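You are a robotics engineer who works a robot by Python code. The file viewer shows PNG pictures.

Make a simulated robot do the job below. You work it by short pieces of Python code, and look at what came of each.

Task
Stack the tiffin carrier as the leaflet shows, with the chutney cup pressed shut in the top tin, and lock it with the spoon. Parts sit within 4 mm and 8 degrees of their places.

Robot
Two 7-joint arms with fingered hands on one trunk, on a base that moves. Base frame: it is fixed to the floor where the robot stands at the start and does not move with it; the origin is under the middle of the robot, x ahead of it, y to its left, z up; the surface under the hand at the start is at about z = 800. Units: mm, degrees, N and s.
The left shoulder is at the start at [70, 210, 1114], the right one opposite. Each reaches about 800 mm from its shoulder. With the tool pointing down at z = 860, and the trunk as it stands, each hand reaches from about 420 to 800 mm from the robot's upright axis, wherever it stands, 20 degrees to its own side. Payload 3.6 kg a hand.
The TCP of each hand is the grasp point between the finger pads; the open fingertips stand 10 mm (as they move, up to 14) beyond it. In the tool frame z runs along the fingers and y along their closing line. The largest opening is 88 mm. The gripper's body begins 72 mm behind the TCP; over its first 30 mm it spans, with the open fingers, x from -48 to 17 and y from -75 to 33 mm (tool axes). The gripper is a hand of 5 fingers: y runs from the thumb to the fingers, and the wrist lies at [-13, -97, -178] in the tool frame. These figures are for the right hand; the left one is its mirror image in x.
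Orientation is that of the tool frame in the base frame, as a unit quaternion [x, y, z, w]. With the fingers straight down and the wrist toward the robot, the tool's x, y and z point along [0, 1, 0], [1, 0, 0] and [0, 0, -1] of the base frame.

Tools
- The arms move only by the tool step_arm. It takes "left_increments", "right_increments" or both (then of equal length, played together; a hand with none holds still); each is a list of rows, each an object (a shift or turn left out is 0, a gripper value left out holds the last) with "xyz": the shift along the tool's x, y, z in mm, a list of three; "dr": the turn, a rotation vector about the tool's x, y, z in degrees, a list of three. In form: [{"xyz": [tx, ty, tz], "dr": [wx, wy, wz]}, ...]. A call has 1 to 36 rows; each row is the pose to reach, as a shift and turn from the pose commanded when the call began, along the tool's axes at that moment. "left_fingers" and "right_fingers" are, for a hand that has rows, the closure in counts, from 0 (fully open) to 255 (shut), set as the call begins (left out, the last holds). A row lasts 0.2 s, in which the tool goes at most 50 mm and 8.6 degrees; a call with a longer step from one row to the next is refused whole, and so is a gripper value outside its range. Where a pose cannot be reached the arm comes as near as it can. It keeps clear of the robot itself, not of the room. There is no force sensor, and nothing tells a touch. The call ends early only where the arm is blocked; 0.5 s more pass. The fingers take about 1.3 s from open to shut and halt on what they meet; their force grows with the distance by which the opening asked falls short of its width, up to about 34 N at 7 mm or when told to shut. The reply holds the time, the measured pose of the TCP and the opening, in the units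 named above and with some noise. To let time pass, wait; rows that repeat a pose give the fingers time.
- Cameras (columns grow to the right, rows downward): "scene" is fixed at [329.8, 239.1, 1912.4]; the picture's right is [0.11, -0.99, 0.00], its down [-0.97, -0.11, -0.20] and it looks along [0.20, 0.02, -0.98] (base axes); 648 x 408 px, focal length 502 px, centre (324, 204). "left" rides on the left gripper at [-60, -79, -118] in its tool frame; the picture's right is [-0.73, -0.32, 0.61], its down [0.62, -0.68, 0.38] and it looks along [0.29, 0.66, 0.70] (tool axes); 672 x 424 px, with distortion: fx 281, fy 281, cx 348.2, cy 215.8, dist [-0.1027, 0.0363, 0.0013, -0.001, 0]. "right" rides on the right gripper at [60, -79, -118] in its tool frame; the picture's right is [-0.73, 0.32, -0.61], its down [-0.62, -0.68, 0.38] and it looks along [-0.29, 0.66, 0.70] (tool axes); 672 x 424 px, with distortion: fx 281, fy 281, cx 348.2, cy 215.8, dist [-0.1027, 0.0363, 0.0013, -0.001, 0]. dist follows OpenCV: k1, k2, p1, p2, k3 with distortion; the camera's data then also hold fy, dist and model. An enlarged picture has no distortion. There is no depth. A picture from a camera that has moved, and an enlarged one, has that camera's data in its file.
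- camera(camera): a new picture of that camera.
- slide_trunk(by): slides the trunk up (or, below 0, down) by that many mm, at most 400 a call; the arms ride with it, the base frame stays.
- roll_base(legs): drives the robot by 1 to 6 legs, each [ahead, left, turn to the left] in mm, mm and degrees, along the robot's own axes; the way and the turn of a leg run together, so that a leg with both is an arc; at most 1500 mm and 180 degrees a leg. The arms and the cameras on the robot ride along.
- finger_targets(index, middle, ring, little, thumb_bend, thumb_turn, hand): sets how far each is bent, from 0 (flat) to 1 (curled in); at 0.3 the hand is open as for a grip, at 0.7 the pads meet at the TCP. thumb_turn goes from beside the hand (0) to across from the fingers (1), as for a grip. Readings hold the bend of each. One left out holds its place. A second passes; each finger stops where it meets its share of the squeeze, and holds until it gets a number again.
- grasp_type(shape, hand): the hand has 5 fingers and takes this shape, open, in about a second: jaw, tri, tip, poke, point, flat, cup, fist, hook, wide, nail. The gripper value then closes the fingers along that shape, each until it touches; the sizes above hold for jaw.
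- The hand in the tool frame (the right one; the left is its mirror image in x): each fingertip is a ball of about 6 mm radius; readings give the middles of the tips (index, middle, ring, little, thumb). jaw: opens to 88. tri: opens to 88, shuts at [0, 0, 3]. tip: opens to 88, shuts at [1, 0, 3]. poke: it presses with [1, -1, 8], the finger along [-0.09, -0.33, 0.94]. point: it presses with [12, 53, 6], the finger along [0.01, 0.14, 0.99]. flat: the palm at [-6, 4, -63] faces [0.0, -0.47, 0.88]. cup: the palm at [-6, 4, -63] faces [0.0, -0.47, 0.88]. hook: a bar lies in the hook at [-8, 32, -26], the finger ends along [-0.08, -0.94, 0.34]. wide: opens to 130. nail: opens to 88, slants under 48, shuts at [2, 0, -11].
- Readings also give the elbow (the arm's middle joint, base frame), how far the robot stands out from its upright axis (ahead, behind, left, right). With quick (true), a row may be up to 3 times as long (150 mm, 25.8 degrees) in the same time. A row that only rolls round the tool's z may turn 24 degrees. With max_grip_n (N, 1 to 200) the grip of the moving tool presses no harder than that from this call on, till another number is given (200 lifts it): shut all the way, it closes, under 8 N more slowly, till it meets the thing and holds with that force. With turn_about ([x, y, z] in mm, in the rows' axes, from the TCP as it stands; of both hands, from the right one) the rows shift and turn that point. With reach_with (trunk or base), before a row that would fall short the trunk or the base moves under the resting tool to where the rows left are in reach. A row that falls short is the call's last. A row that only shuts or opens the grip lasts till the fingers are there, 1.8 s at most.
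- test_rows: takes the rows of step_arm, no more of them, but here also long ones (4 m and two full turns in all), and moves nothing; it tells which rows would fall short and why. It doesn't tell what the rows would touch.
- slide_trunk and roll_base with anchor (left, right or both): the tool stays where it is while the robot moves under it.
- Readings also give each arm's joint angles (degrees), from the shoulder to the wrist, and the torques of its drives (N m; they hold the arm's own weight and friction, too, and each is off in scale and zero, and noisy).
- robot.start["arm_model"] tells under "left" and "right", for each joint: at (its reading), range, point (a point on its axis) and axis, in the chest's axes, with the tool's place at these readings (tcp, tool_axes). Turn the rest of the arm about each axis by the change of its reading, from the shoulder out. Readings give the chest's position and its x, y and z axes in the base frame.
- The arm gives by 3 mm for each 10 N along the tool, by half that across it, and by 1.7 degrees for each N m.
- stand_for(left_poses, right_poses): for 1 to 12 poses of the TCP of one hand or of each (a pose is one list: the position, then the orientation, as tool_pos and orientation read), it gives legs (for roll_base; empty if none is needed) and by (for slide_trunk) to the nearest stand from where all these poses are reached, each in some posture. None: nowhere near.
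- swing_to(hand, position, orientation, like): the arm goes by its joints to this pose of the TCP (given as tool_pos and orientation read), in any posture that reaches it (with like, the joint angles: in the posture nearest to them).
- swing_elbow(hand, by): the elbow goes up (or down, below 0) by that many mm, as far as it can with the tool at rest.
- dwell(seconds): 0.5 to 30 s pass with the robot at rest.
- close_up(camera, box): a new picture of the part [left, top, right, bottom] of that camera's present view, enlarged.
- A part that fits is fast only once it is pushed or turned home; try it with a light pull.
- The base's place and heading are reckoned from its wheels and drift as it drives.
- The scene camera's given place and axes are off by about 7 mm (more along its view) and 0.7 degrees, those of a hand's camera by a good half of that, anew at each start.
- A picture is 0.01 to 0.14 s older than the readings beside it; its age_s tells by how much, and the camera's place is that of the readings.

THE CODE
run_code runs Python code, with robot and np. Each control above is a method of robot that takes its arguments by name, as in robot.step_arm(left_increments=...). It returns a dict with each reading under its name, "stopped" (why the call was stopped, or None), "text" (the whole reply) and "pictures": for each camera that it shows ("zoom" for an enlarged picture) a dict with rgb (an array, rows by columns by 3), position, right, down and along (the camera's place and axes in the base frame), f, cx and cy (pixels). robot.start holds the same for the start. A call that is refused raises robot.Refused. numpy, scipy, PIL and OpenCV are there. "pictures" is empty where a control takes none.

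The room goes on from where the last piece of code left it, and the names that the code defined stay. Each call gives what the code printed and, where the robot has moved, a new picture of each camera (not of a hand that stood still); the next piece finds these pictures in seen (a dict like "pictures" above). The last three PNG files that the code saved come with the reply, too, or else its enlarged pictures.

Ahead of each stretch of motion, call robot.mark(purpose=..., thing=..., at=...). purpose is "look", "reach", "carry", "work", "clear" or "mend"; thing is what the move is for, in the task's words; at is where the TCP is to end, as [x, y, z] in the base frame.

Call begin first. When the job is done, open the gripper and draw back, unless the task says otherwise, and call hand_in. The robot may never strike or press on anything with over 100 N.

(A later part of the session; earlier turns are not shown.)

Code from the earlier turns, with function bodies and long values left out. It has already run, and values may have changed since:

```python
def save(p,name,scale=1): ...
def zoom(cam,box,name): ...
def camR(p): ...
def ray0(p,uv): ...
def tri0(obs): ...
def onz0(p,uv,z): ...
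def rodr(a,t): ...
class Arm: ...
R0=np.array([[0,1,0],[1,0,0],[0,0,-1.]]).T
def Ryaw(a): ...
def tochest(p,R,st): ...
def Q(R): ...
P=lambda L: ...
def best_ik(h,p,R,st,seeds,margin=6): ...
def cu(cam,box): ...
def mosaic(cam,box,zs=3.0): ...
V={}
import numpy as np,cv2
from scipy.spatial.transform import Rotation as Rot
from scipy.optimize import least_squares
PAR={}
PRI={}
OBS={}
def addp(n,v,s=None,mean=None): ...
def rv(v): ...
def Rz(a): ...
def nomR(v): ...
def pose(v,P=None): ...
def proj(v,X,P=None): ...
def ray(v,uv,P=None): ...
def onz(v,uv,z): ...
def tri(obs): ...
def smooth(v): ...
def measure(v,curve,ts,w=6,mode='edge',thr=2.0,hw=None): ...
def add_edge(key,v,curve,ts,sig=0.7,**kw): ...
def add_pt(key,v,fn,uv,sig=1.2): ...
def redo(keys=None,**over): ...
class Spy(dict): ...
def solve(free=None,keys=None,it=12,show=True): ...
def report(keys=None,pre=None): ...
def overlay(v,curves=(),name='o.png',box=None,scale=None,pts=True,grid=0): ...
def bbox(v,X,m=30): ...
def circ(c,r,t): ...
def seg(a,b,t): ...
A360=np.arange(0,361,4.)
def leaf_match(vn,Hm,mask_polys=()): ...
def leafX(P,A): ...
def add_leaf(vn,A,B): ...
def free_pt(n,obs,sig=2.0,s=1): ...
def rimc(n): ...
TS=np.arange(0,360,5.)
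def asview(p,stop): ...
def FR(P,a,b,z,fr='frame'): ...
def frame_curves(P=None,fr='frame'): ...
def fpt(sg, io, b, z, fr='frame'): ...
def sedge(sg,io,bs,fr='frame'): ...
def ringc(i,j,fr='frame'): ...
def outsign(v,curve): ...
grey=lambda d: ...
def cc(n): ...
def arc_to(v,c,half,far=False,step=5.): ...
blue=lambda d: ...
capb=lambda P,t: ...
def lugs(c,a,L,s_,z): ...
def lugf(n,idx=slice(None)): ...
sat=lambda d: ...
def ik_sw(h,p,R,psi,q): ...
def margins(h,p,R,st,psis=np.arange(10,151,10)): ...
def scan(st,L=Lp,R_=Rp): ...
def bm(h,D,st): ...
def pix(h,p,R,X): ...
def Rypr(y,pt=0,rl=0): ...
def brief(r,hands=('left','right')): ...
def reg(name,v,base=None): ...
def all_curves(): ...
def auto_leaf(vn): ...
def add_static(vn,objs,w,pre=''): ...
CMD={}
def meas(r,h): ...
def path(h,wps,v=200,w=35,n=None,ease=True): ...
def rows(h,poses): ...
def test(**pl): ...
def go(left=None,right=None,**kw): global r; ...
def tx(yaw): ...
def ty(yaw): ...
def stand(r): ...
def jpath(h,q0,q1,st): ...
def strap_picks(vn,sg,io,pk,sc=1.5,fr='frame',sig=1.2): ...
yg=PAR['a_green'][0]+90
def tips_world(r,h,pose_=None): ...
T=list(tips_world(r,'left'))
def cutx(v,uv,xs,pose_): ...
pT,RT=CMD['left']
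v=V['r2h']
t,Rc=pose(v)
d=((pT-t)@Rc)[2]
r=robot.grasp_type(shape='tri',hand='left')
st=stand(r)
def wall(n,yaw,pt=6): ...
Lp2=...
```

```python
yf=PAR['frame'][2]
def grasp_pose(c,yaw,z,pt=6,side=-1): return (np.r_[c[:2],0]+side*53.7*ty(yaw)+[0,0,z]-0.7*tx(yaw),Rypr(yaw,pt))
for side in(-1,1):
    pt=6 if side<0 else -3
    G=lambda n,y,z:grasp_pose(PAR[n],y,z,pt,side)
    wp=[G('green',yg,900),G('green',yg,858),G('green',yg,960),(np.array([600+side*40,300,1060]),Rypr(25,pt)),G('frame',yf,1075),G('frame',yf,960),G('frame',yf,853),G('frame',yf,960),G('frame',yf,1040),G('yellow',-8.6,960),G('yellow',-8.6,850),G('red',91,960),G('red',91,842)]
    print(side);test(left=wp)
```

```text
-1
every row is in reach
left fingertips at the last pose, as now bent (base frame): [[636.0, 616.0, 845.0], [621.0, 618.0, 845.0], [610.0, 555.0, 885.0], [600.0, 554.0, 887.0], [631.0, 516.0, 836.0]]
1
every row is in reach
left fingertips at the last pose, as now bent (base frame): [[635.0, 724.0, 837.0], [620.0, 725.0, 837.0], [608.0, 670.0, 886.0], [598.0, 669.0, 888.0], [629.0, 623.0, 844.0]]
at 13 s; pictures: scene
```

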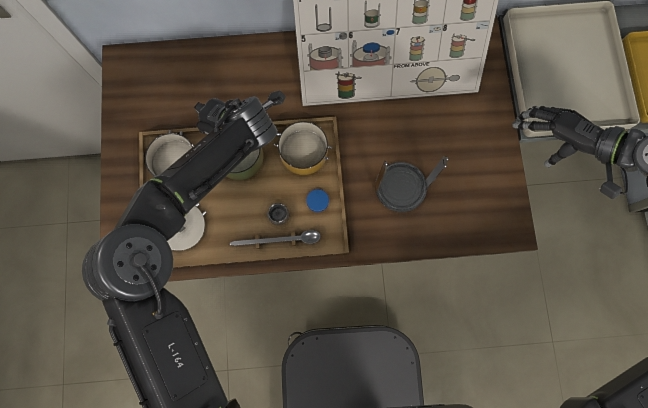

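```python
PT=6
gp=grasp_pose(PAR['green'],yg,858,PT)
robot.mark(purpose='reach',thing='green tin',at=[float(x) for x in gp[0]])
go(left=path('left',[(gp[0]+[0,0,50],gp[1]),gp],v=110),left_fingers=170)
reg('l3',mosaic('left',[290,90,620,424],2.2))
for w in(14,5): 
    add_static('l3',['green'],w);solve(show=False)
solve(show=['green','dleft','n_l3','frame']);report([k for k in OBS if k.endswith('l3')])
overlay(V['l3'],[rimc('green')(PAR,A360)]+list(lugf('green')(PAR))+list(tips_world(r,'left')),'a.png',grid=100)
```

```text
t 15.1 stopped None
left [631.1, 428.4, 856.8] ypr [60.99 -5.84  0.33] gap 27.6 q [96.9, 18.3, -136.6, 81.6, 62.1, -69.1, 130.0] 
   tq [15.73, 0.16, 2.95, -2.15, -0.42, -0.27, 0.11] tips [[-6.9, 20.4, 4.0], [7.1, 20.2, 3.9], [21.0, -6.0, -46.0], [30.3, -6.9, -52.3], [-0.7, -20.8, 4.3]] bend [0.57, 0.57, 0.95, 0.96, 0.58, 1.0]
robot [68.0, 121.8, 9.6] chest [74.8, 120.8, 1201.1]
   err left [-0.06  0.57 -1.2 ] [0.01 0.36 0.21]
dleft [-3.46  1.36 -3.97 -0.04 -0.24  0.03] +- [1.12 1.28 1.53 0.08 0.07 0.08]
green [656.83 474.97 870.84] +- [0.87 0.8  1.69]
frame [629.69  99.78  10.91] +- [1.12 1.07 0.09]
n_l3 [ 0.08  0.2   0.12  0.04  0.   -0.  ] +- [0.52 0.51 0.52 0.08 0.09 0.1 ]
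rim_green_l3 n39 0.34
at 15 s; pictures: scene, left, a.png
```

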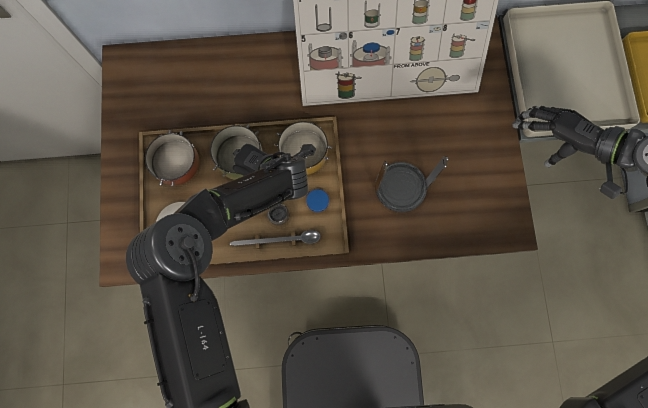

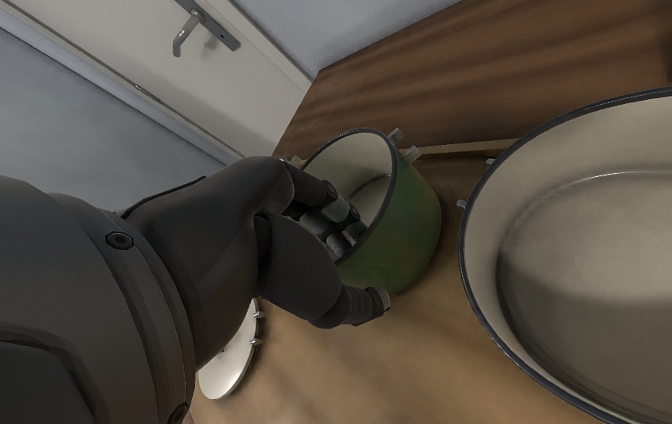

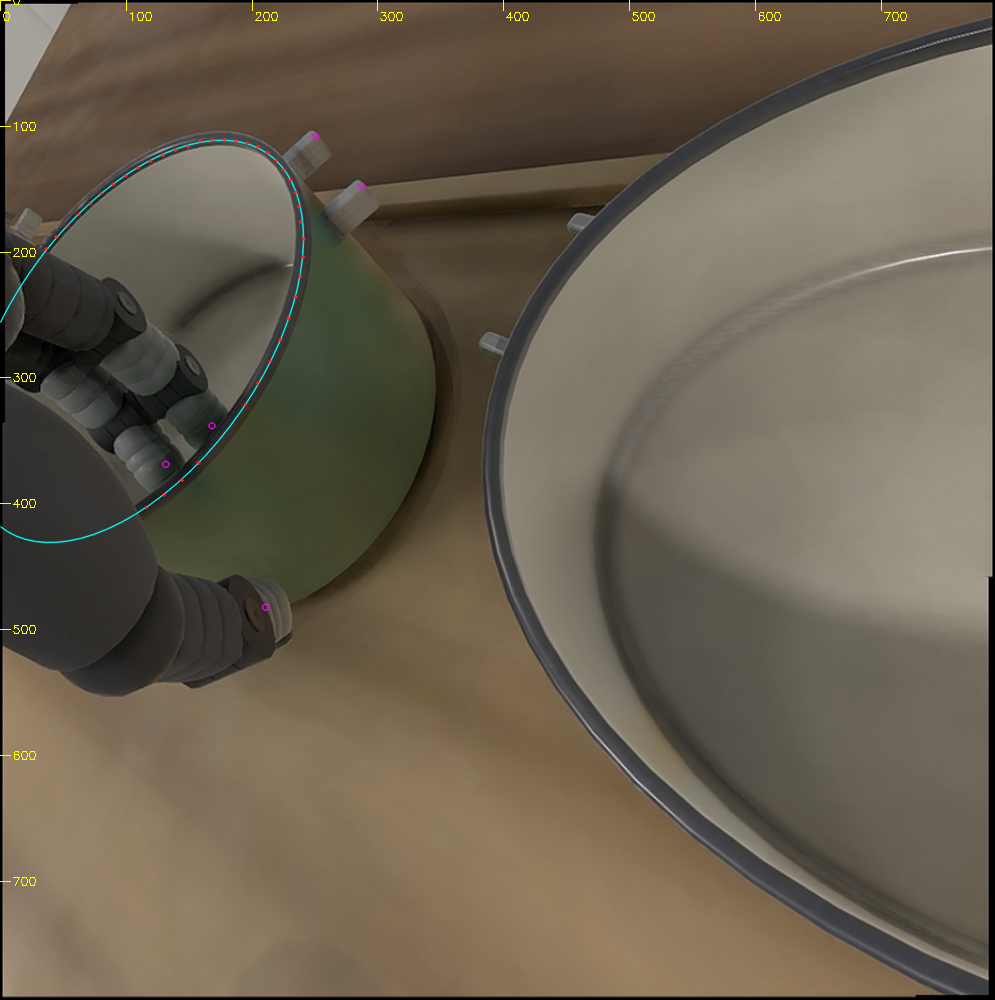

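```python
robot.mark(purpose='reach',thing='green tin',at=[float(x) for x in gp[0]])
go(left=[CMD['left']],left_fingers=255)
robot.mark(purpose='carry',thing='green tin',at=[float(x) for x in gp[0]+[0,0,25]])
go(left=path('left',[(gp[0]+[0,0,25],gp[1])],n=3))
```

```text
t 16.7 stopped None
left [631.3, 428.1, 856.6] ypr [60.99 -5.84  0.33] gap 0.4 q [96.9, 18.3, -136.6, 81.6, 62.1, -69.1, 130.0] 
   tq [16.76, 0.46, 2.81, -1.72, -0.44, -0.45, 0.11] tips [[-7.4, 3.6, 3.3], [6.8, 4.1, 2.3], [21.7, -5.9, -49.0], [30.1, -7.4, -53.4], [0.3, -5.5, 2.3]] bend [0.7, 0.7, 0.97, 0.98, 0.71, 1.0]
robot [68.0, 121.8, 9.6] chest [74.9, 120.7, 1201.1]
   err left [ 0.14  0.27 -1.4 ] [0.01 0.36 0.21]
t 18.0 stopped None
left [630.9, 426.5, 882.3] ypr [60.99 -5.73  0.3 ] gap 0.4 q [99.9, 19.4, -136.1, 84.2, 63.5, -70.3, 128.8] 
   tq [17.35, 0.97, 3.28, -2.01, -0.48, -0.49, 0.06] tips [[-7.4, 3.6, 3.3], [6.6, 5.0, 3.7], [21.1, -4.2, -54.3], [29.6, -6.1, -58.6], [0.6, -3.8, 1.9]] bend [0.7, 0.7, 1.0, 1.0, 0.71, 1.0]
robot [68.0, 121.8, 9.6] chest [74.7, 122.4, 1203.2]
   err left [-0.26 -1.33 -0.7 ] [-0.1   0.39  0.21]
at 18 s; pictures: scene, left
```

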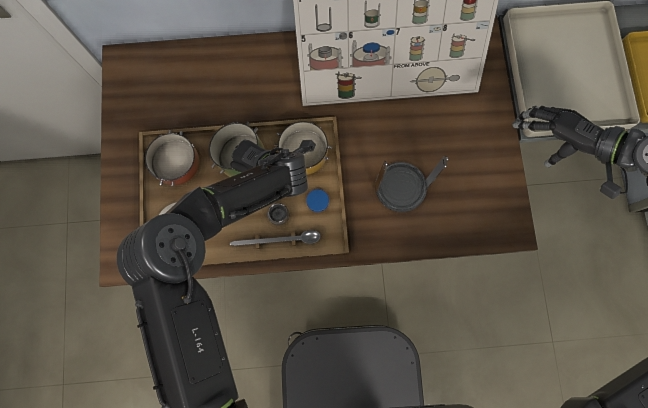

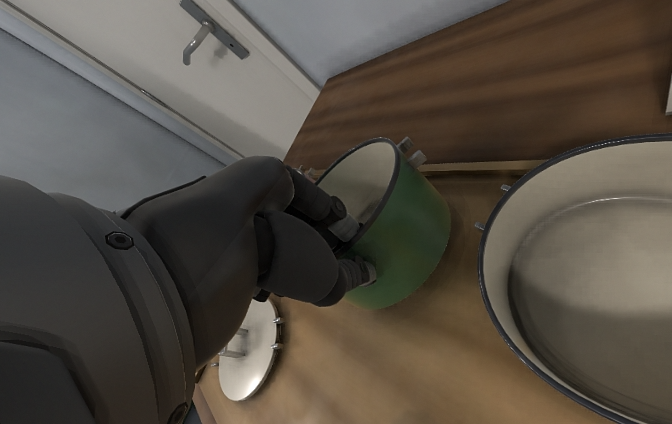

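```python
def bodyR(b): return Rz(b[3])@Rot.from_euler('y',b[4],degrees=True).as_matrix()@Rot.from_euler('x',b[5],degrees=True).as_matrix()
# body frame of a tin: origin rim centre, x along the closing line (away from the hand), y along the lugs, z up; b[4]>0: far side drops
def B(n,X,P=None):
    b=(PAR if P is None else P)[n];return np.atleast_2d(X)@bodyR(b).T+b[:3]
def brim(n): return lambda P,t:B(n,circ([0,0,0],P['rrim'][0],t),P)
def bcirc(n,r_,z): return lambda P,t:B(n,circ([0,0,z],r_,t),P)
def blug(n,idx):  # 0: right-far 1: right-near 2: left-near 3: left-far
    return lambda P:B(n,lugs(np.zeros(2),-90,P['lug'][0],P['lug'][1],-P['lug'][2])[idx],P)
def tin_curves(n,H): return [brim(n)(PAR,A360),bcirc(n,54.8,-H)(PAR,A360)]+list(blug(n,[0,1,2,3])(PAR))
reg('l4',mosaic('left',[290,100,500,330],3.2));V['r4']=asview(cu('right',[125,50,245,140]),'r2')
addp('g1',[656,474,885,yg,9,0])
overlay(V['l4'],tin_curves('g1',60),'a.png',grid=50);overlay(V['r4'],tin_curves('g1',60),'b.png',grid=50)
print(V['r4']['position'],cu('right',[125,50,245,140])['position'])
```

```text
[ 580.9 -184.4 1123.8] [ 581.1 -184.5 1123.6]
at 18 s; pictures: a.png, b.png
```

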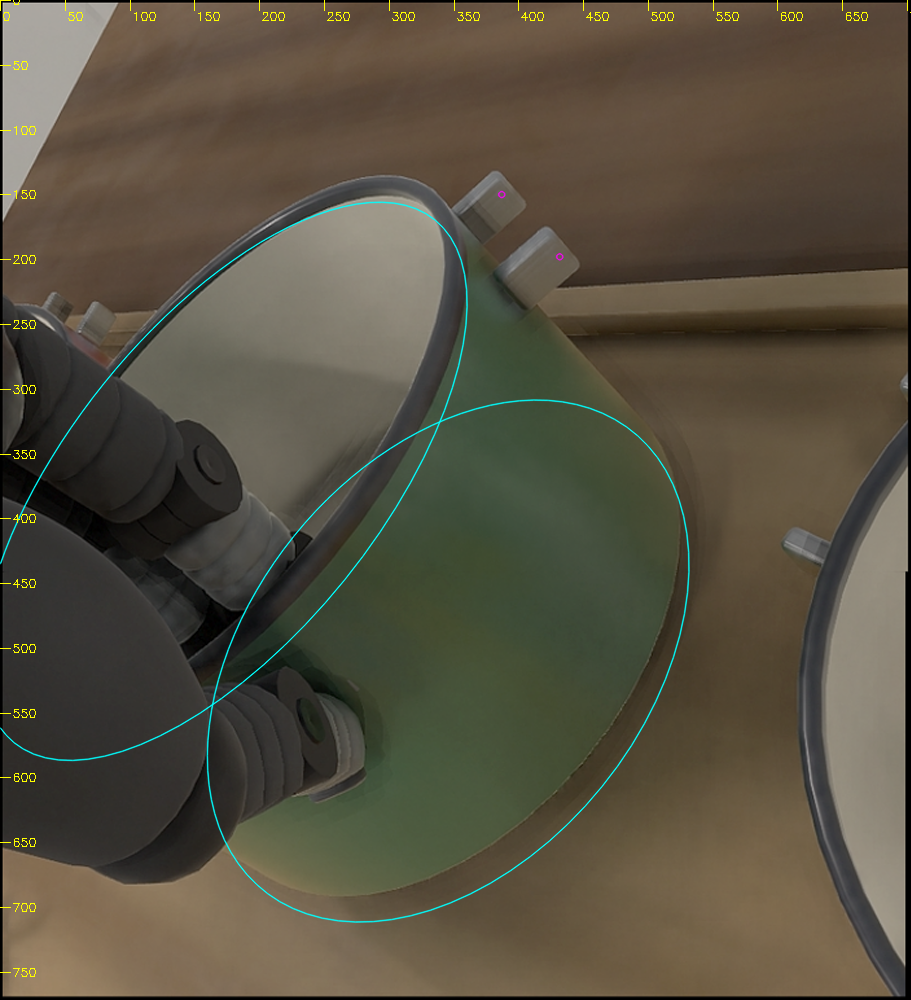

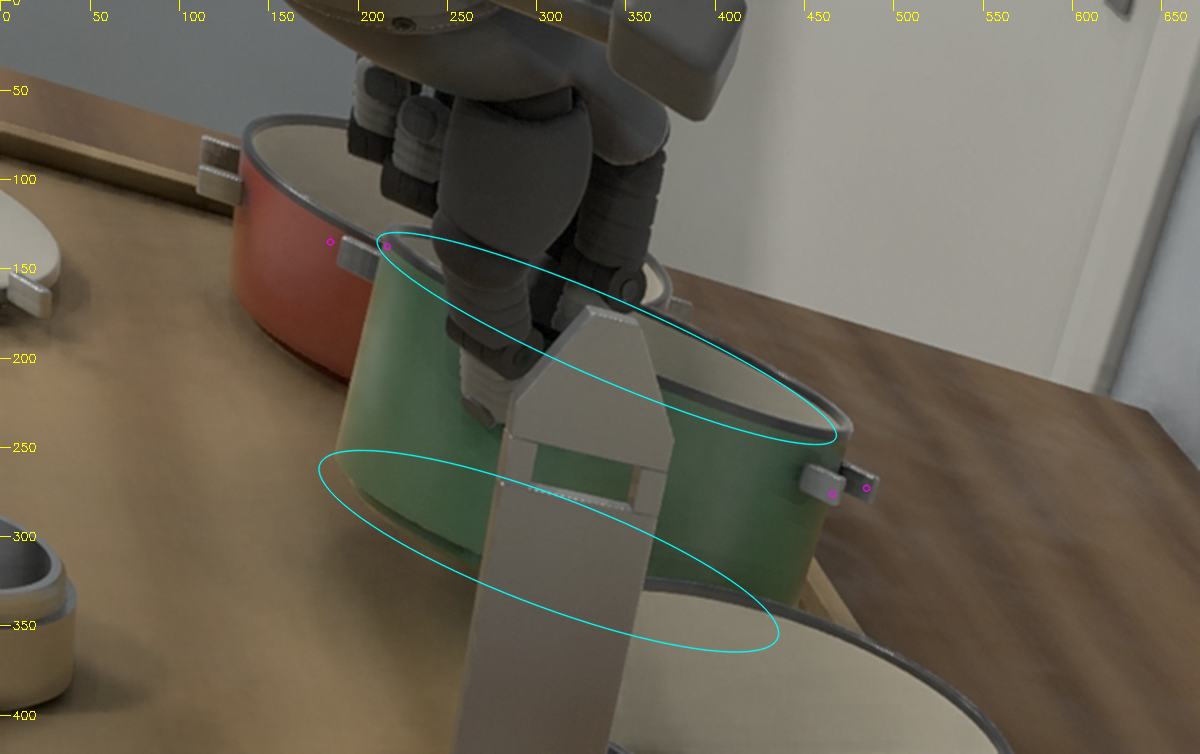

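```python
sc4=V['l4']['rgb'].shape[0]/1000
add_pt('g1_lug',V['l4'],blug('g1',[0,1]),np.array([(497,172),(546,227)])*sc4,1.5)
add_pt('g1_lugr',V['r4'],blug('g1',[0,1]),np.array([(876,474),(842,480)])/1200*672,1.5)
addp('Hg',[60])
gkeys=lambda n:[k for k in OBS if k.startswith(n+'_')]
solve(['g1'],gkeys('g1'),show=False,it=1) if False else None
PAR['g1'][:]=[659,476,890,yg,8,0]
def bbot(n,Hn): return lambda P,t:B(n,circ([0,0,-P[Hn][0]],54.8,t),P)
PRI['g1']=(PAR['g1'].copy(),np.array([5,5,5,3,3,3.]))
solve(['g1'],gkeys('g1'))
for w in(16,8,4):
    add_edge('g1_rim',V['l4'],brim('g1'),np.arange(-185,40,4.),mode='dark',hw=1.3,w=w,thr=1.5)
    add_edge('g1_bot',V['l4'],bbot('g1','Hg'),np.arange(-185,-85,4.),mode=lambda d:-(d[:,1]-d[:,0]),w=w+4,thr=1.0)
    add_edge('g1_rimr',V['r4'],brim('g1'),np.arange(-130,-10,4.),mode='dark',hw=1.3,w=min(w,5),thr=1.5)
    solve(['g1','Hg'],gkeys('g1'))
report(gkeys('g1'))
overlay(V['l4'],tin_curves('g1',PAR['Hg'][0]),'a.png',grid=50);overlay(V['r4'],tin_curves('g1',PAR['Hg'][0]),'b.png',grid=50)
```

```text
g1 [658.38 475.24 889.43  59.93  11.66   0.31] +- [0.92 1.18 2.76 0.81 0.95 2.5 ]
g1 [657.74 474.43 887.08  61.55  11.8   -0.81] +- [0.11 0.23 0.2  0.4  0.08 0.16]
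Hg [55.62] +- [0.19]
g1 [657.77 474.36 887.17  61.48  11.89  -0.76] +- [0.1  0.22 0.19 0.39 0.08 0.15]
Hg [55.6] +- [0.18]
g1 [657.74 474.31 887.2   61.5   11.9   -0.75] +- [0.1  0.22 0.19 0.39 0.08 0.15]
Hg [55.58] +- [0.18]
g1_lug n4 1.31; g1_lugr n4 1.07; g1_rim n50 0.49; g1_bot n23 0.45; g1_rimr n28 0.52
at 18 s; pictures: a.png, b.png
```

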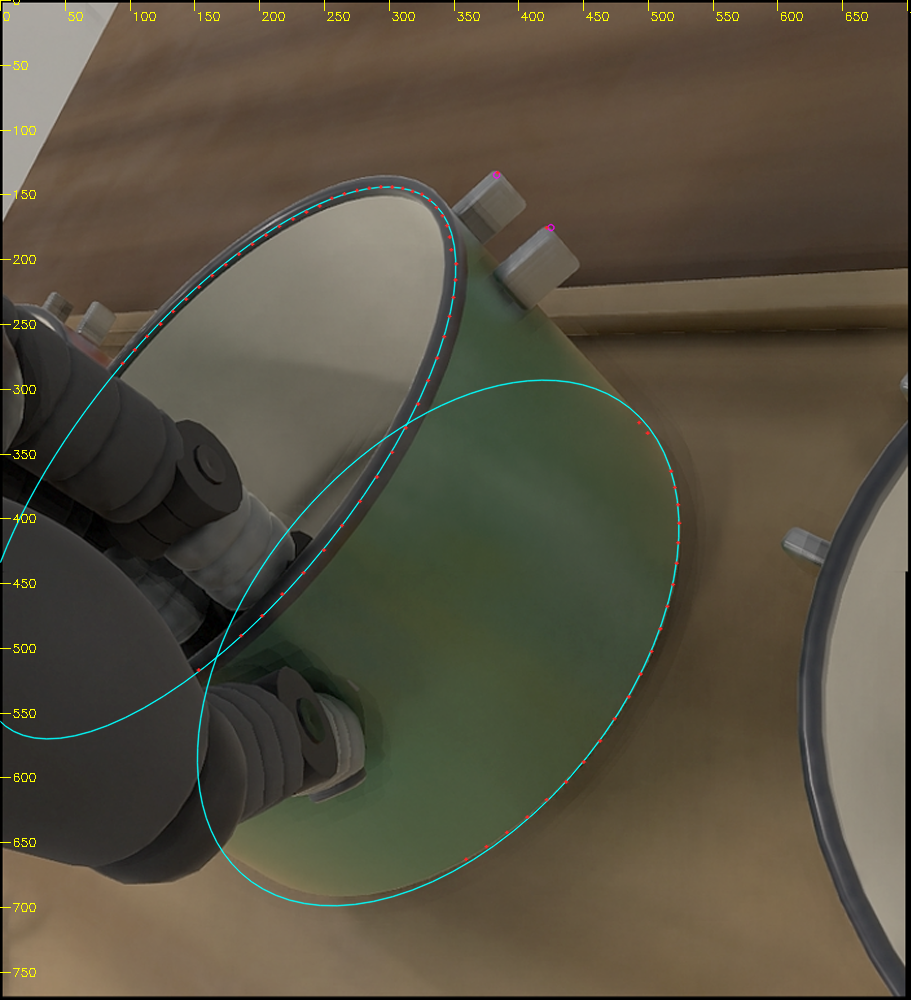

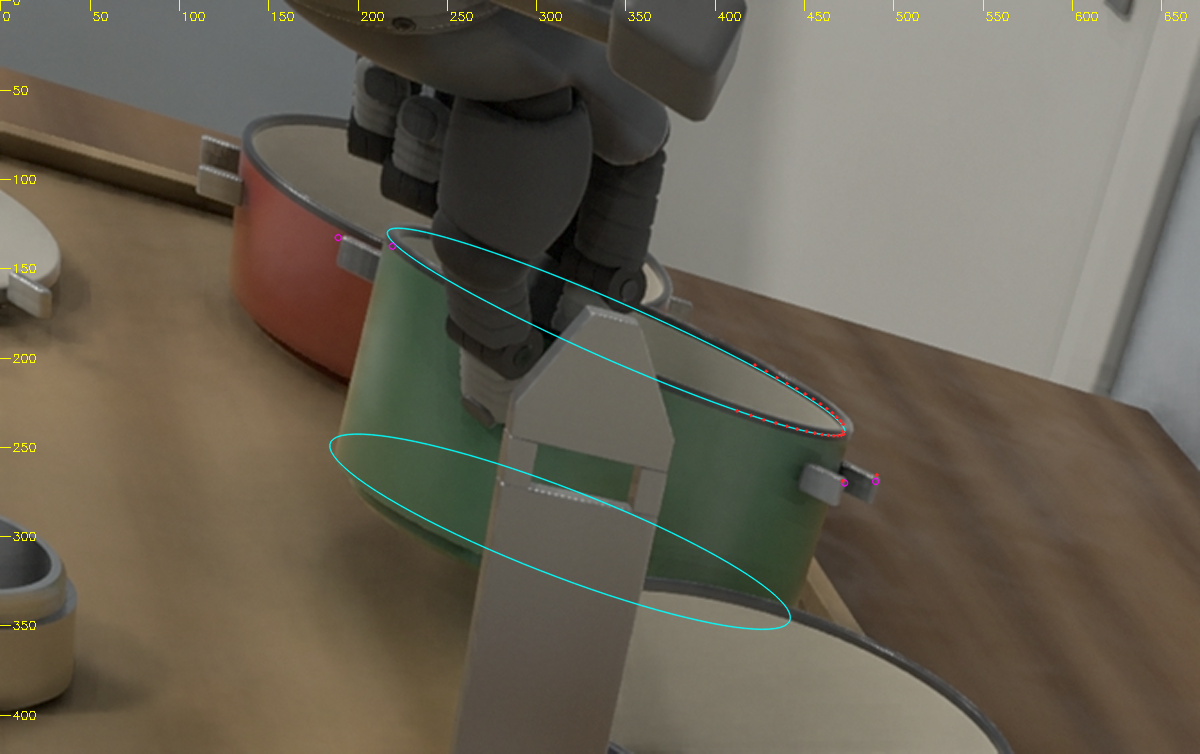

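```python
def inhand(n,h='left',cmd=None):
    p,R=cmd or CMD[h];b=PAR[n];return R.T@(b[:3]-p),R.T@bodyR(b)
def hand_for(rel,c,yaw,pitch=0,roll=0):
    Rb=bodyR([0,0,0,yaw,pitch,roll]);R=Rb@rel[1].T;return np.array(c,float)-R@rel[0],R
def ypr(R): return Rot.from_matrix(R@R0.T).as_euler('ZYX',degrees=True)
rel=inhand('g1');print(rel[0])
fc=PAR['frame'][:2];yf=PAR['frame'][2]
w1=hand_for(rel,[650,450,965],55,3);w2=hand_for(rel,[635,255,1082],24,-1.3);w3=hand_for(rel,[*fc,1080],yf,-1.3)
print(w3[0],ypr(w3[1]))
PL=path('left',[w1,w2,w3],v=170,w=28);print(len(PL));test(left=PL+[hand_for(rel,[*fc,z],yf,-1.3) for z in(1000,930,866)])
```

```text
[-0.54 53.69  1.42]
[ 579.19   91.46 1063.7 ] [  9.94 -19.19   0.96]
15
every row is in reach
left fingertips at the last pose, as now bent (base frame): [[585.0, 85.0, 848.0], [584.0, 99.0, 848.0], [553.0, 107.0, 899.0], [550.0, 116.0, 903.0], [576.0, 91.0, 847.0]]
at 18 s; pictures: scene
```

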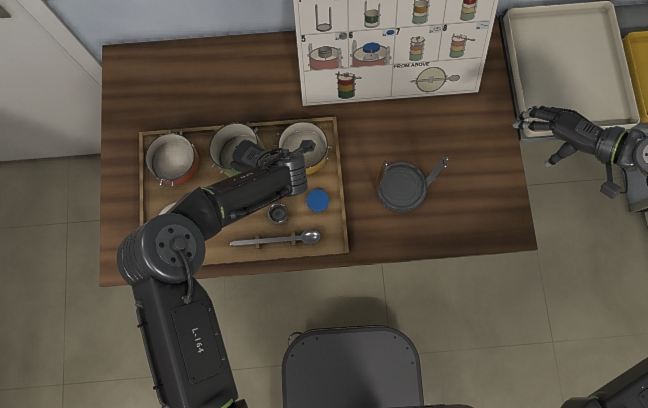

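```python
robot.mark(purpose='carry',thing='green tin',at=[float(x) for x in w3[0]])
go(left=PL)
```

```text
t 21.6 stopped None
left [578.2, 91.3, 1063.5] ypr [  9.93 -19.06   1.13] gap 0.4 q [116.1, -4.5, -112.2, 103.1, 56.2, -81.1, 116.2] 
   tq [12.14, 3.76, 3.81, -2.08, -0.59, -0.2, 0.11] tips [[-6.4, -3.3, -0.1], [9.4, -10.1, -6.9], [20.3, -3.7, -55.2], [31.4, -4.9, -58.5], [0.4, 13.7, -6.7]] bend [0.74, 0.77, 1.0, 1.0, 0.85, 1.0]
robot [68.0, 121.8, 9.6] chest [72.0, 121.0, 1201.6]
   err left [-0.99 -0.16 -0.2 ] [0.14 0.16 0.04]
at 22 s; pictures: scene, left
```

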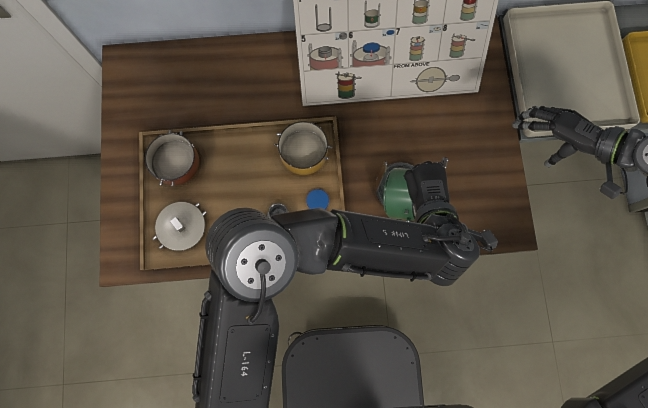

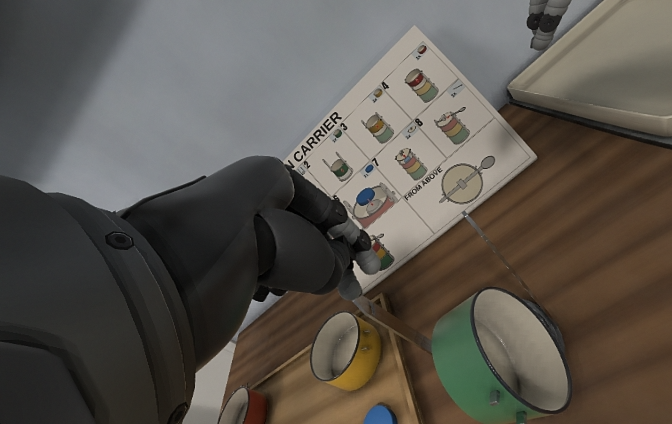

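```python
p=robot.camera(camera='right')['pictures']['right'];print(p['position'])
V['r5']=asview(mosaic('right',[60,20,300,330],3),'r2')
reg('l5',mosaic('left',[330,180,620,424],3))
V['s5']=asview(cu('scene',[350,135,480,240]),'s0')
C=frame_curves()+[ringc(3,4)(PAR,A360)]
overlay(V['r5'],C,'a.png',grid=50);overlay(V['l5'],C,'b.png',grid=50);overlay(V['s5'],C,'c.png',grid=50)
```

```text
[ 581.  -184.7 1123.7]
at 22 s; pictures: a.png, b.png, c.png
```

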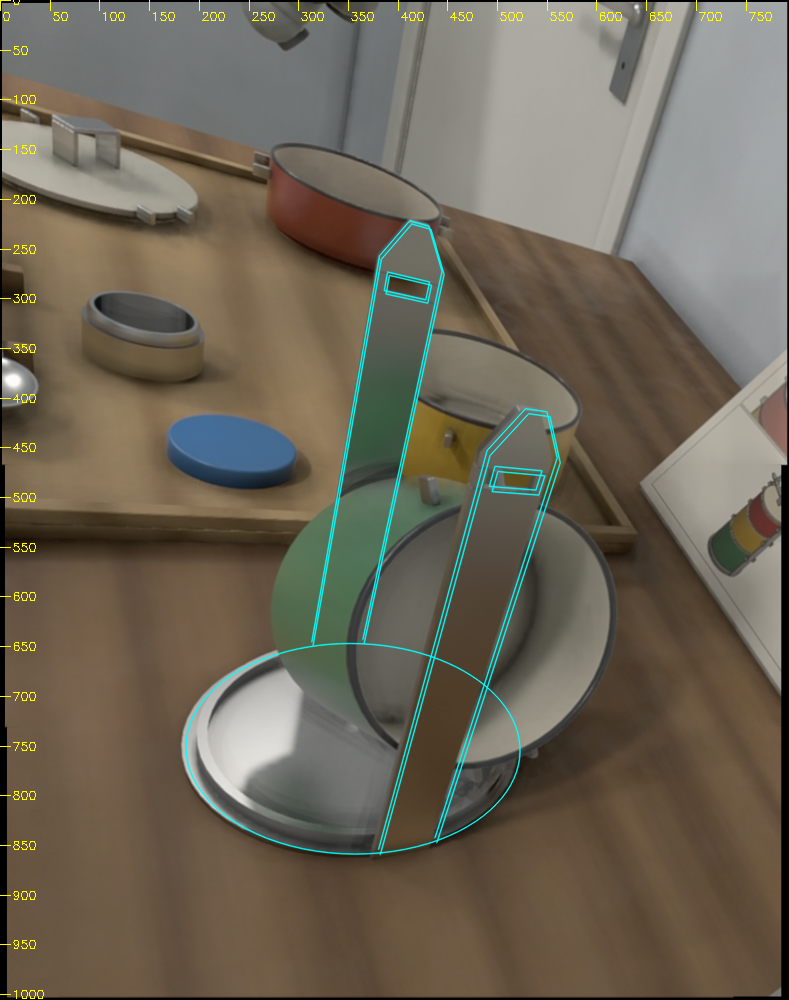

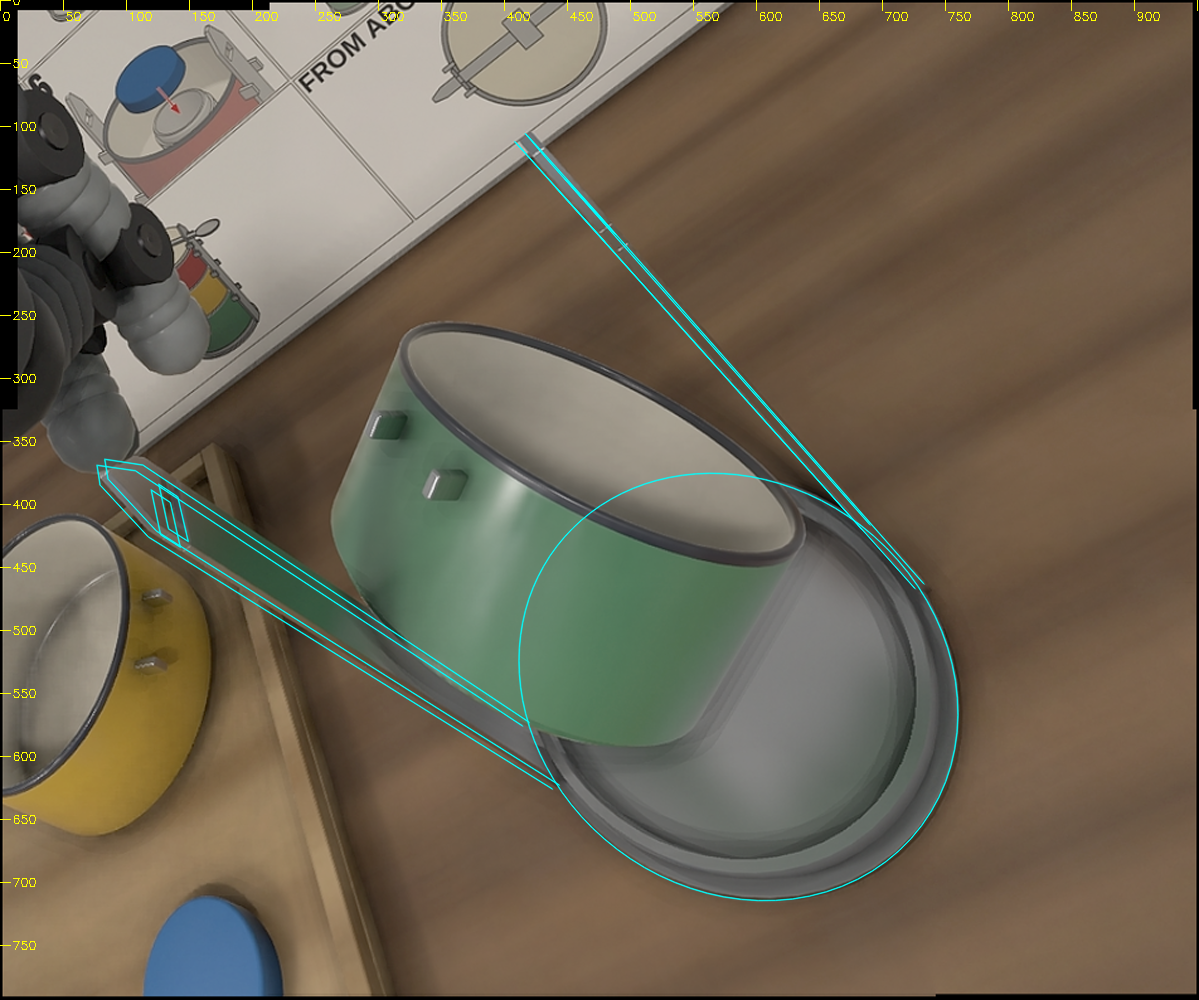

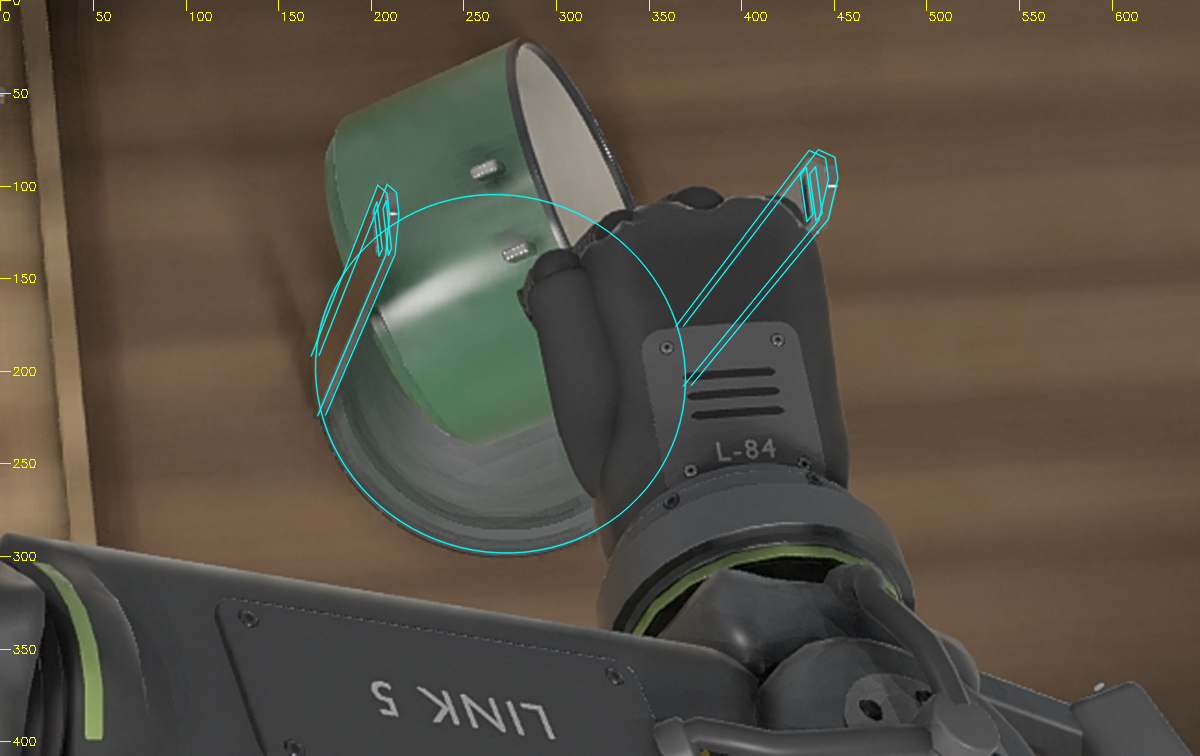

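```python
sl=V['l5']['rgb'].shape[1]/1199;sr=V['r5']['rgb'].shape[0]/1000;ss=648/1200
L1=tri([(V['l5'],np.array((374,422))*sl),(V['s5'],np.array((485,165))*ss),(V['r5'],np.array((428,483))*sr)]);L2=tri([(V['l5'],np.array((427,483))*sl),(V['s5'],np.array((516,250))*ss)])
print(L1,L2)
c=tri([(V['l5'],np.array((603,443))*sl),(V['r5'],np.array((483,634))*sr)]);print(c)
# general pose: rotation vector on top of a reference rotation
REF={}
def B(n,X,P=None):
    b=(PAR if P is None else P)[n];return np.atleast_2d(X)@BR(n,b).T+b[:3]
def BR(n,b=None):
    b=PAR[n] if b is None else b
    return rv(b[3:])@REF[n] if n in REF else bodyR(b)
zax=np.array([np.cos(np.radians(-55)),np.sin(np.radians(-55)),0]);yax=np.array([0,0,1.]);REF['g2']=np.array([np.cross(yax,zax),yax,zax]).T
addp('g2',[*c[0],0,0,0],[10,10,10,15,15,15])
add_pt('g2_lug',V['l5'],blug('g2',[2,3]),np.array([(427,483),(374,422)])*sl,3)
print(blug('g2',[2,3])(PAR))
```

```text
(array([646.71, 122.36, 928.15]), [7.81, 8.94, 16.19]) (array([631.81, 113.79, 928.73]), [0.61, 0.61])
(array([655.42,  82.56, 880.85]), [0.13, 0.13])
[[640.23  82.07 944.23]
 [661.07  96.67 944.23]]
at 22 s; pictures: none, as the robot has not moved
```

```python
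add_pt('g2_lug',V['l5'],blug('g2',[2,3]),np.array([(427,483),(374,422)])*sl,3)
add_pt('g2_lugs',V['s5'],blug('g2',[2,3]),np.array([(522,246),(490,163)])*ss,3)
add_pt('g2_lugr',V['r5'],blug('g2',[2]),np.array([(433,478)])*sr,3)
def add_curve_pts(key,v,curve,uv,sig=2,tr=np.arange(0,360,1.)):
    uv=np.array(uv,float)
    def res(P):
        u=proj(v,curve(P,tr),P);d=np.linalg.norm(u[None]-uv[:,None],axis=2);i=d.argmin(1).clip(1,len(tr)-2);tg=u[i+1]-u[i-1];tg/=np.linalg.norm(tg,axis=1)[:,None]
        return (u[i]-uv)[:,0]*-tg[:,1]+(u[i]-uv)[:,1]*tg[:,0]
    OBS[key]=dict(res=res,w=1/sig,sig=sig,v=v,pts=uv)
add_curve_pts('g2_c1',V['l5'],brim('g2'),np.array([(405,350),(450,327),(600,375),(750,470),(798,535),(750,561),(600,520),(470,440)])*sl)
add_curve_pts('g2_c2',V['r5'],brim('g2'),np.array([(352,650),(400,545),(560,515),(614,610),(560,725),(490,764),(385,735)])*sr)
add_curve_pts('g2_c3',V['s5'],brim('g2'),np.array([(525,42),(509,85),(540,195),(600,140)])*ss)
solve(['g2'],gkeys('g2'),it=25)
for k in('g2_c1','g2_c2','g2_c3'):OBS.pop(k)
for w in(6,4):
    for vn in('l5','r5','s5'): add_edge('g2_rim'+vn,V[vn],brim('g2'),TS,mode='dark',hw=1.3,w=w,thr=2.5)
    auto_leaf('l5')
    solve(['g2','n_l5'],gkeys('g2')+['leaf_l5'])
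report(gkeys('g2'));print(BR('g2').T)
C=tin_curves('g2',55.6)+[bcirc('g2',50,-63)(PAR,A360)]
for vn,nm in(('l5','a'),('r5','b'),('s5','c')):overlay(V[vn],C,nm+'.png',bbox(V[vn],C,60),grid=50)
print(blug('g2',[0,1,2,3])(PAR));X=bcirc('g2',54.5,-55.6)(PAR,A360);print(X[X[:,2].argmin()]);X=bcirc('g2',55,0)(PAR,A360);print(X[X[:,2].argmin()])
```

```text
g2 [649.74  84.24 888.57   2.31  -3.51   6.64] +- [0.53 0.49 0.82 0.9  0.96 0.54]
leaf l5 30
g2 [650.27  85.19 887.16   2.17  -3.24   5.6 ] +- [0.15 0.18 0.26 0.67 0.83 0.17]
n_l5 [-0.34 -0.46 -0.36 -0.03  0.03  0.22] +- [0.38 0.42 0.47 0.05 0.05 0.04]
leaf l5 31
g2 [650.46  85.73 886.69   2.21  -3.29   5.38] +- [0.18 0.24 0.31 0.66 0.85 0.19]
n_l5 [-0.75  0.08 -0.14 -0.04  0.04  0.14] +- [0.38 0.43 0.47 0.05 0.05 0.04]
g2_lug n4 58.10; g2_lugs n4 29.33; g2_lugr n2 10.10; g2_riml5 n8 1.05; g2_rimr5 n7 0.82; g2_rims5 n7 1.24
[[ 0.76  0.65  0.07]
 [-0.06 -0.04  1.  ]
 [ 0.65 -0.76  0.  ]]
[[658.26 102.9  824.3 ]
 [638.93  86.45 822.55]
 [631.9   81.22 949.  ]
 [651.23  97.67 950.75]]
[616.02 129.1  831.97]
[652.05  86.75 831.72]
at 22 s; pictures: a.png, b.png, c.png
```

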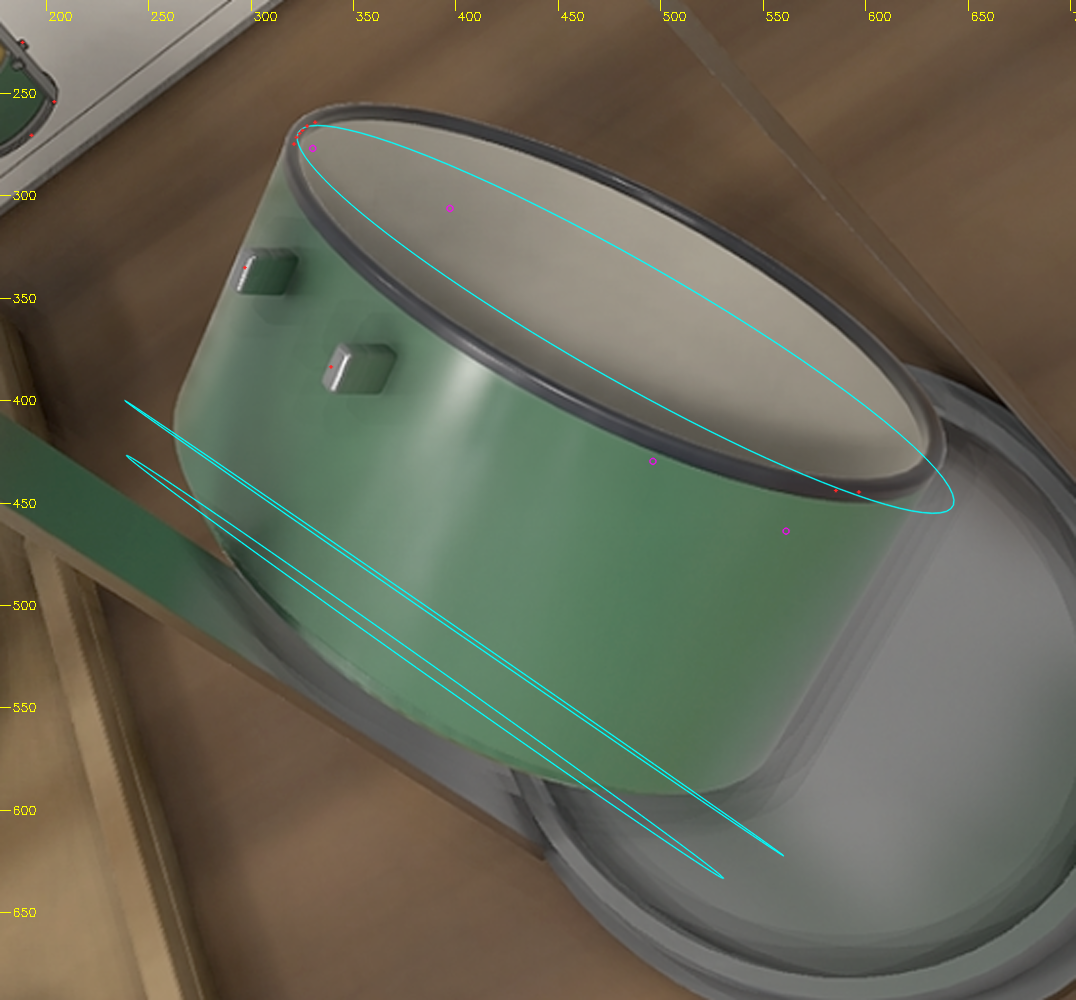

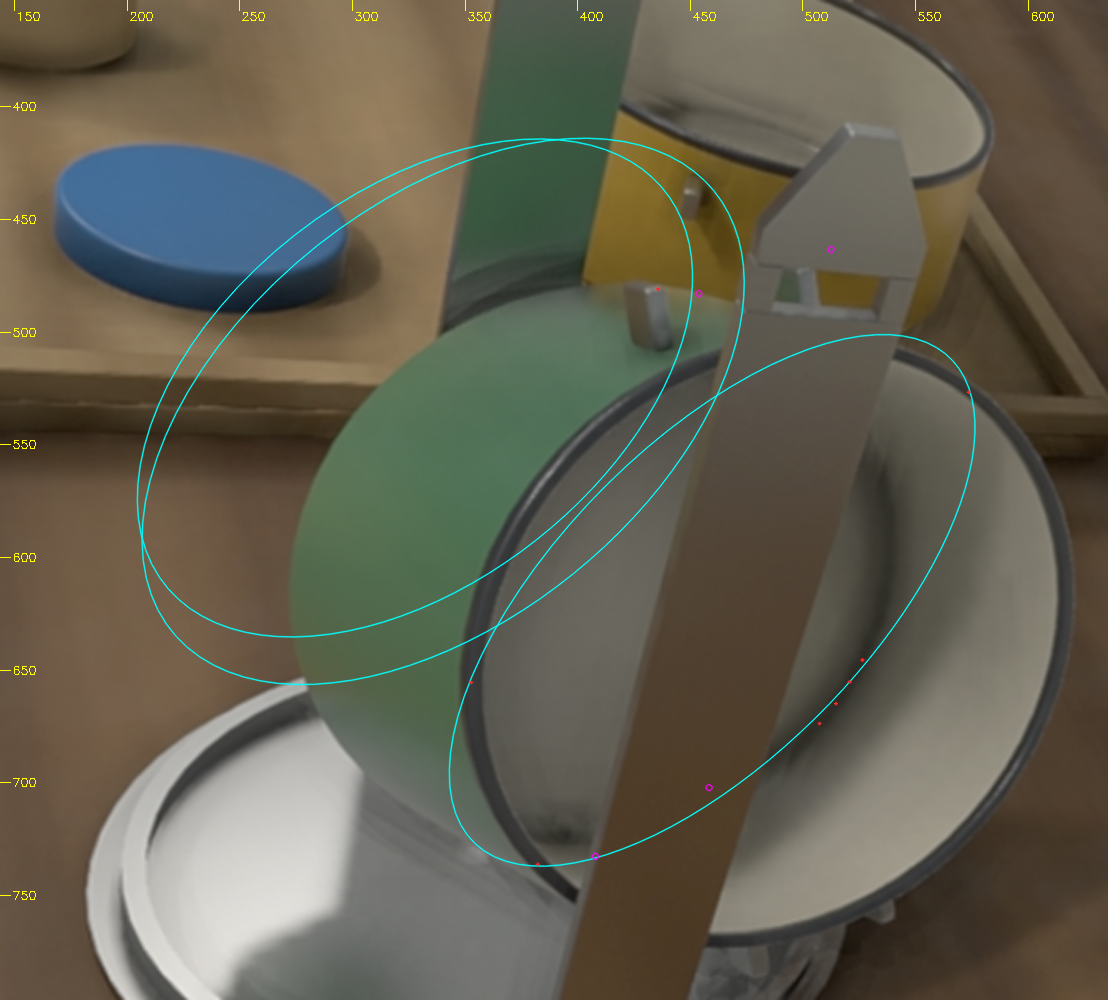

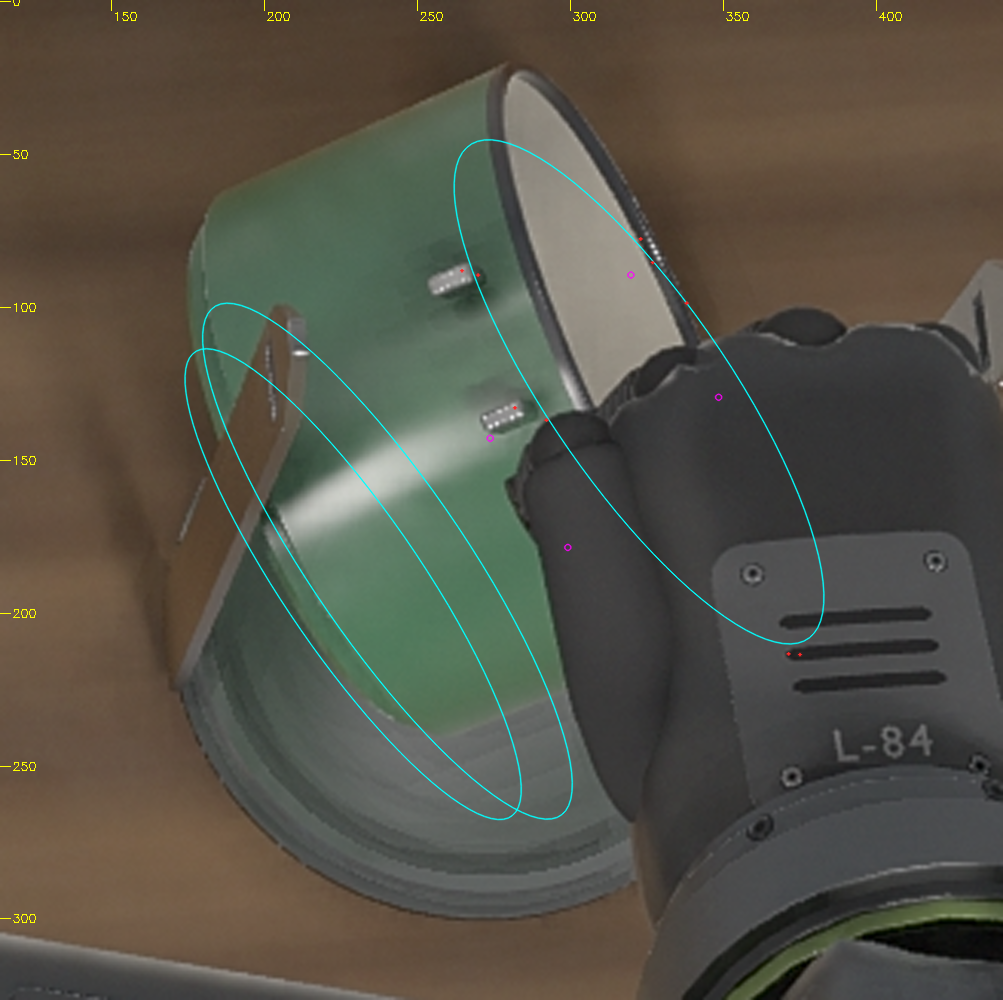

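```python
def lsq(free,keys):
    x0=np.concatenate([PAR[n] for n in free])
    def f(x):
        i=0
        for n in free: PAR[n]=x[i:i+len(PAR[n])].copy();i+=len(PAR[n])
        return np.concatenate([OBS[k]['res'](PAR)*OBS[k]['w'] for k in keys]+[(PAR[n]-PRI[n][0])/PRI[n][1] for n in free])
    s=least_squares(f,x0,diff_step=None,x_scale=1.0);f(s.x)
    for n in free:print(n,PAR[n])
    return s.cost
for k in gkeys('g2'):
    if 'rim' in k: OBS.pop(k)
PAR['n_l5'][:]=0;solve(['n_l5'],['leaf_l5'])
addp('g2',[660,105,868,0,0,0],[50,50,50,40,40,40])
add_curve_pts('g2_c1',V['l5'],brim('g2'),np.array([(405,350),(450,327),(600,375),(750,470),(798,535),(750,561),(600,520),(470,440)])*sl)
add_curve_pts('g2_c2',V['r5'],brim('g2'),np.array([(352,650),(400,545),(560,515),(614,610),(560,725),(490,764),(385,735)])*sr)
add_curve_pts('g2_c3',V['s5'],brim('g2'),np.array([(525,42),(509,85),(540,195),(600,140)])*ss)
lsq(['g2'],[k for k in gkeys('g2') if 'lug' in k]);print(lsq(['g2'],gkeys('g2')));report(gkeys('g2'))
for k in('g2_c1','g2_c2','g2_c3'):OBS.pop(k)
for w in(6,4):
    for vn in('l5','r5','s5'): add_edge('g2_rim'+vn,V[vn],brim('g2'),TS,mode='dark',hw=1.3,w=w,thr=2.5)
    solve(['g2','n_l5'],gkeys('g2')+['leaf_l5'])
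report(gkeys('g2'));print(BR('g2').T)
C=tin_curves('g2',55.6)+[bcirc('g2',50,-63)(PAR,A360)]
for vn,nm in(('l5','a'),('r5','b'),('s5','c')):overlay(V[vn],C,nm+'.png',bbox(V[vn],C,60),grid=50)
print(blug('g2',[0,1,2,3])(PAR));X=bcirc('g2',54.5,-55.6)(PAR,A360);print(X[X[:,2].argmin()]);X=bcirc('g2',55,0)(PAR,A360);print(X[X[:,2].argmin()])
```

```text
n_l5 [-0.71  0.24 -0.04 -0.04  0.06  0.12] +- [0.49 0.53 0.51 0.05 0.06 0.06]
g2 [651.17 107.78 865.73  -2.9   -3.9  -10.78]
g2 [662.84  86.58 876.91 -21.6  -17.26  -9.95]
8.555909313252014
g2_lug n4 3.80; g2_lugs n4 0.69; g2_lugr n2 0.26; g2_c1 n8 2.10; g2_c2 n7 0.84; g2_c3 n4 0.71
g2 [662.55  86.17 877.35 -21.64 -16.98 -10.18] +- [0.08 0.11 0.15 0.29 0.48 0.17]
n_l5 [-1.51  0.81  0.13 -0.04  0.04  0.02] +- [0.25 0.33 0.45 0.05 0.05 0.03]
g2 [662.52  86.17 877.4  -21.63 -16.97 -10.16] +- [0.08 0.11 0.15 0.29 0.49 0.17]
n_l5 [-1.53  0.87  0.06 -0.05  0.03  0.02] +- [0.25 0.32 0.45 0.05 0.05 0.03]
g2_lug n4 5.44; g2_lugs n4 1.03; g2_lugr n2 0.42; g2_riml5 n72 0.33; g2_rimr5 n56 0.26; g2_rims5 n40 0.37
[[ 0.9   0.43  0.07]
 [-0.25  0.39  0.89]
 [ 0.36 -0.82  0.46]]
[[686.9   73.91 818.21]
 [663.99  62.95 816.52]
 [632.21 111.99 929.  ]
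 [655.12 122.95 930.69]]
[651.17 108.09 803.56]
[671.06  62.53 828.48]
at 22 s; pictures: a.png, b.png, c.png
```

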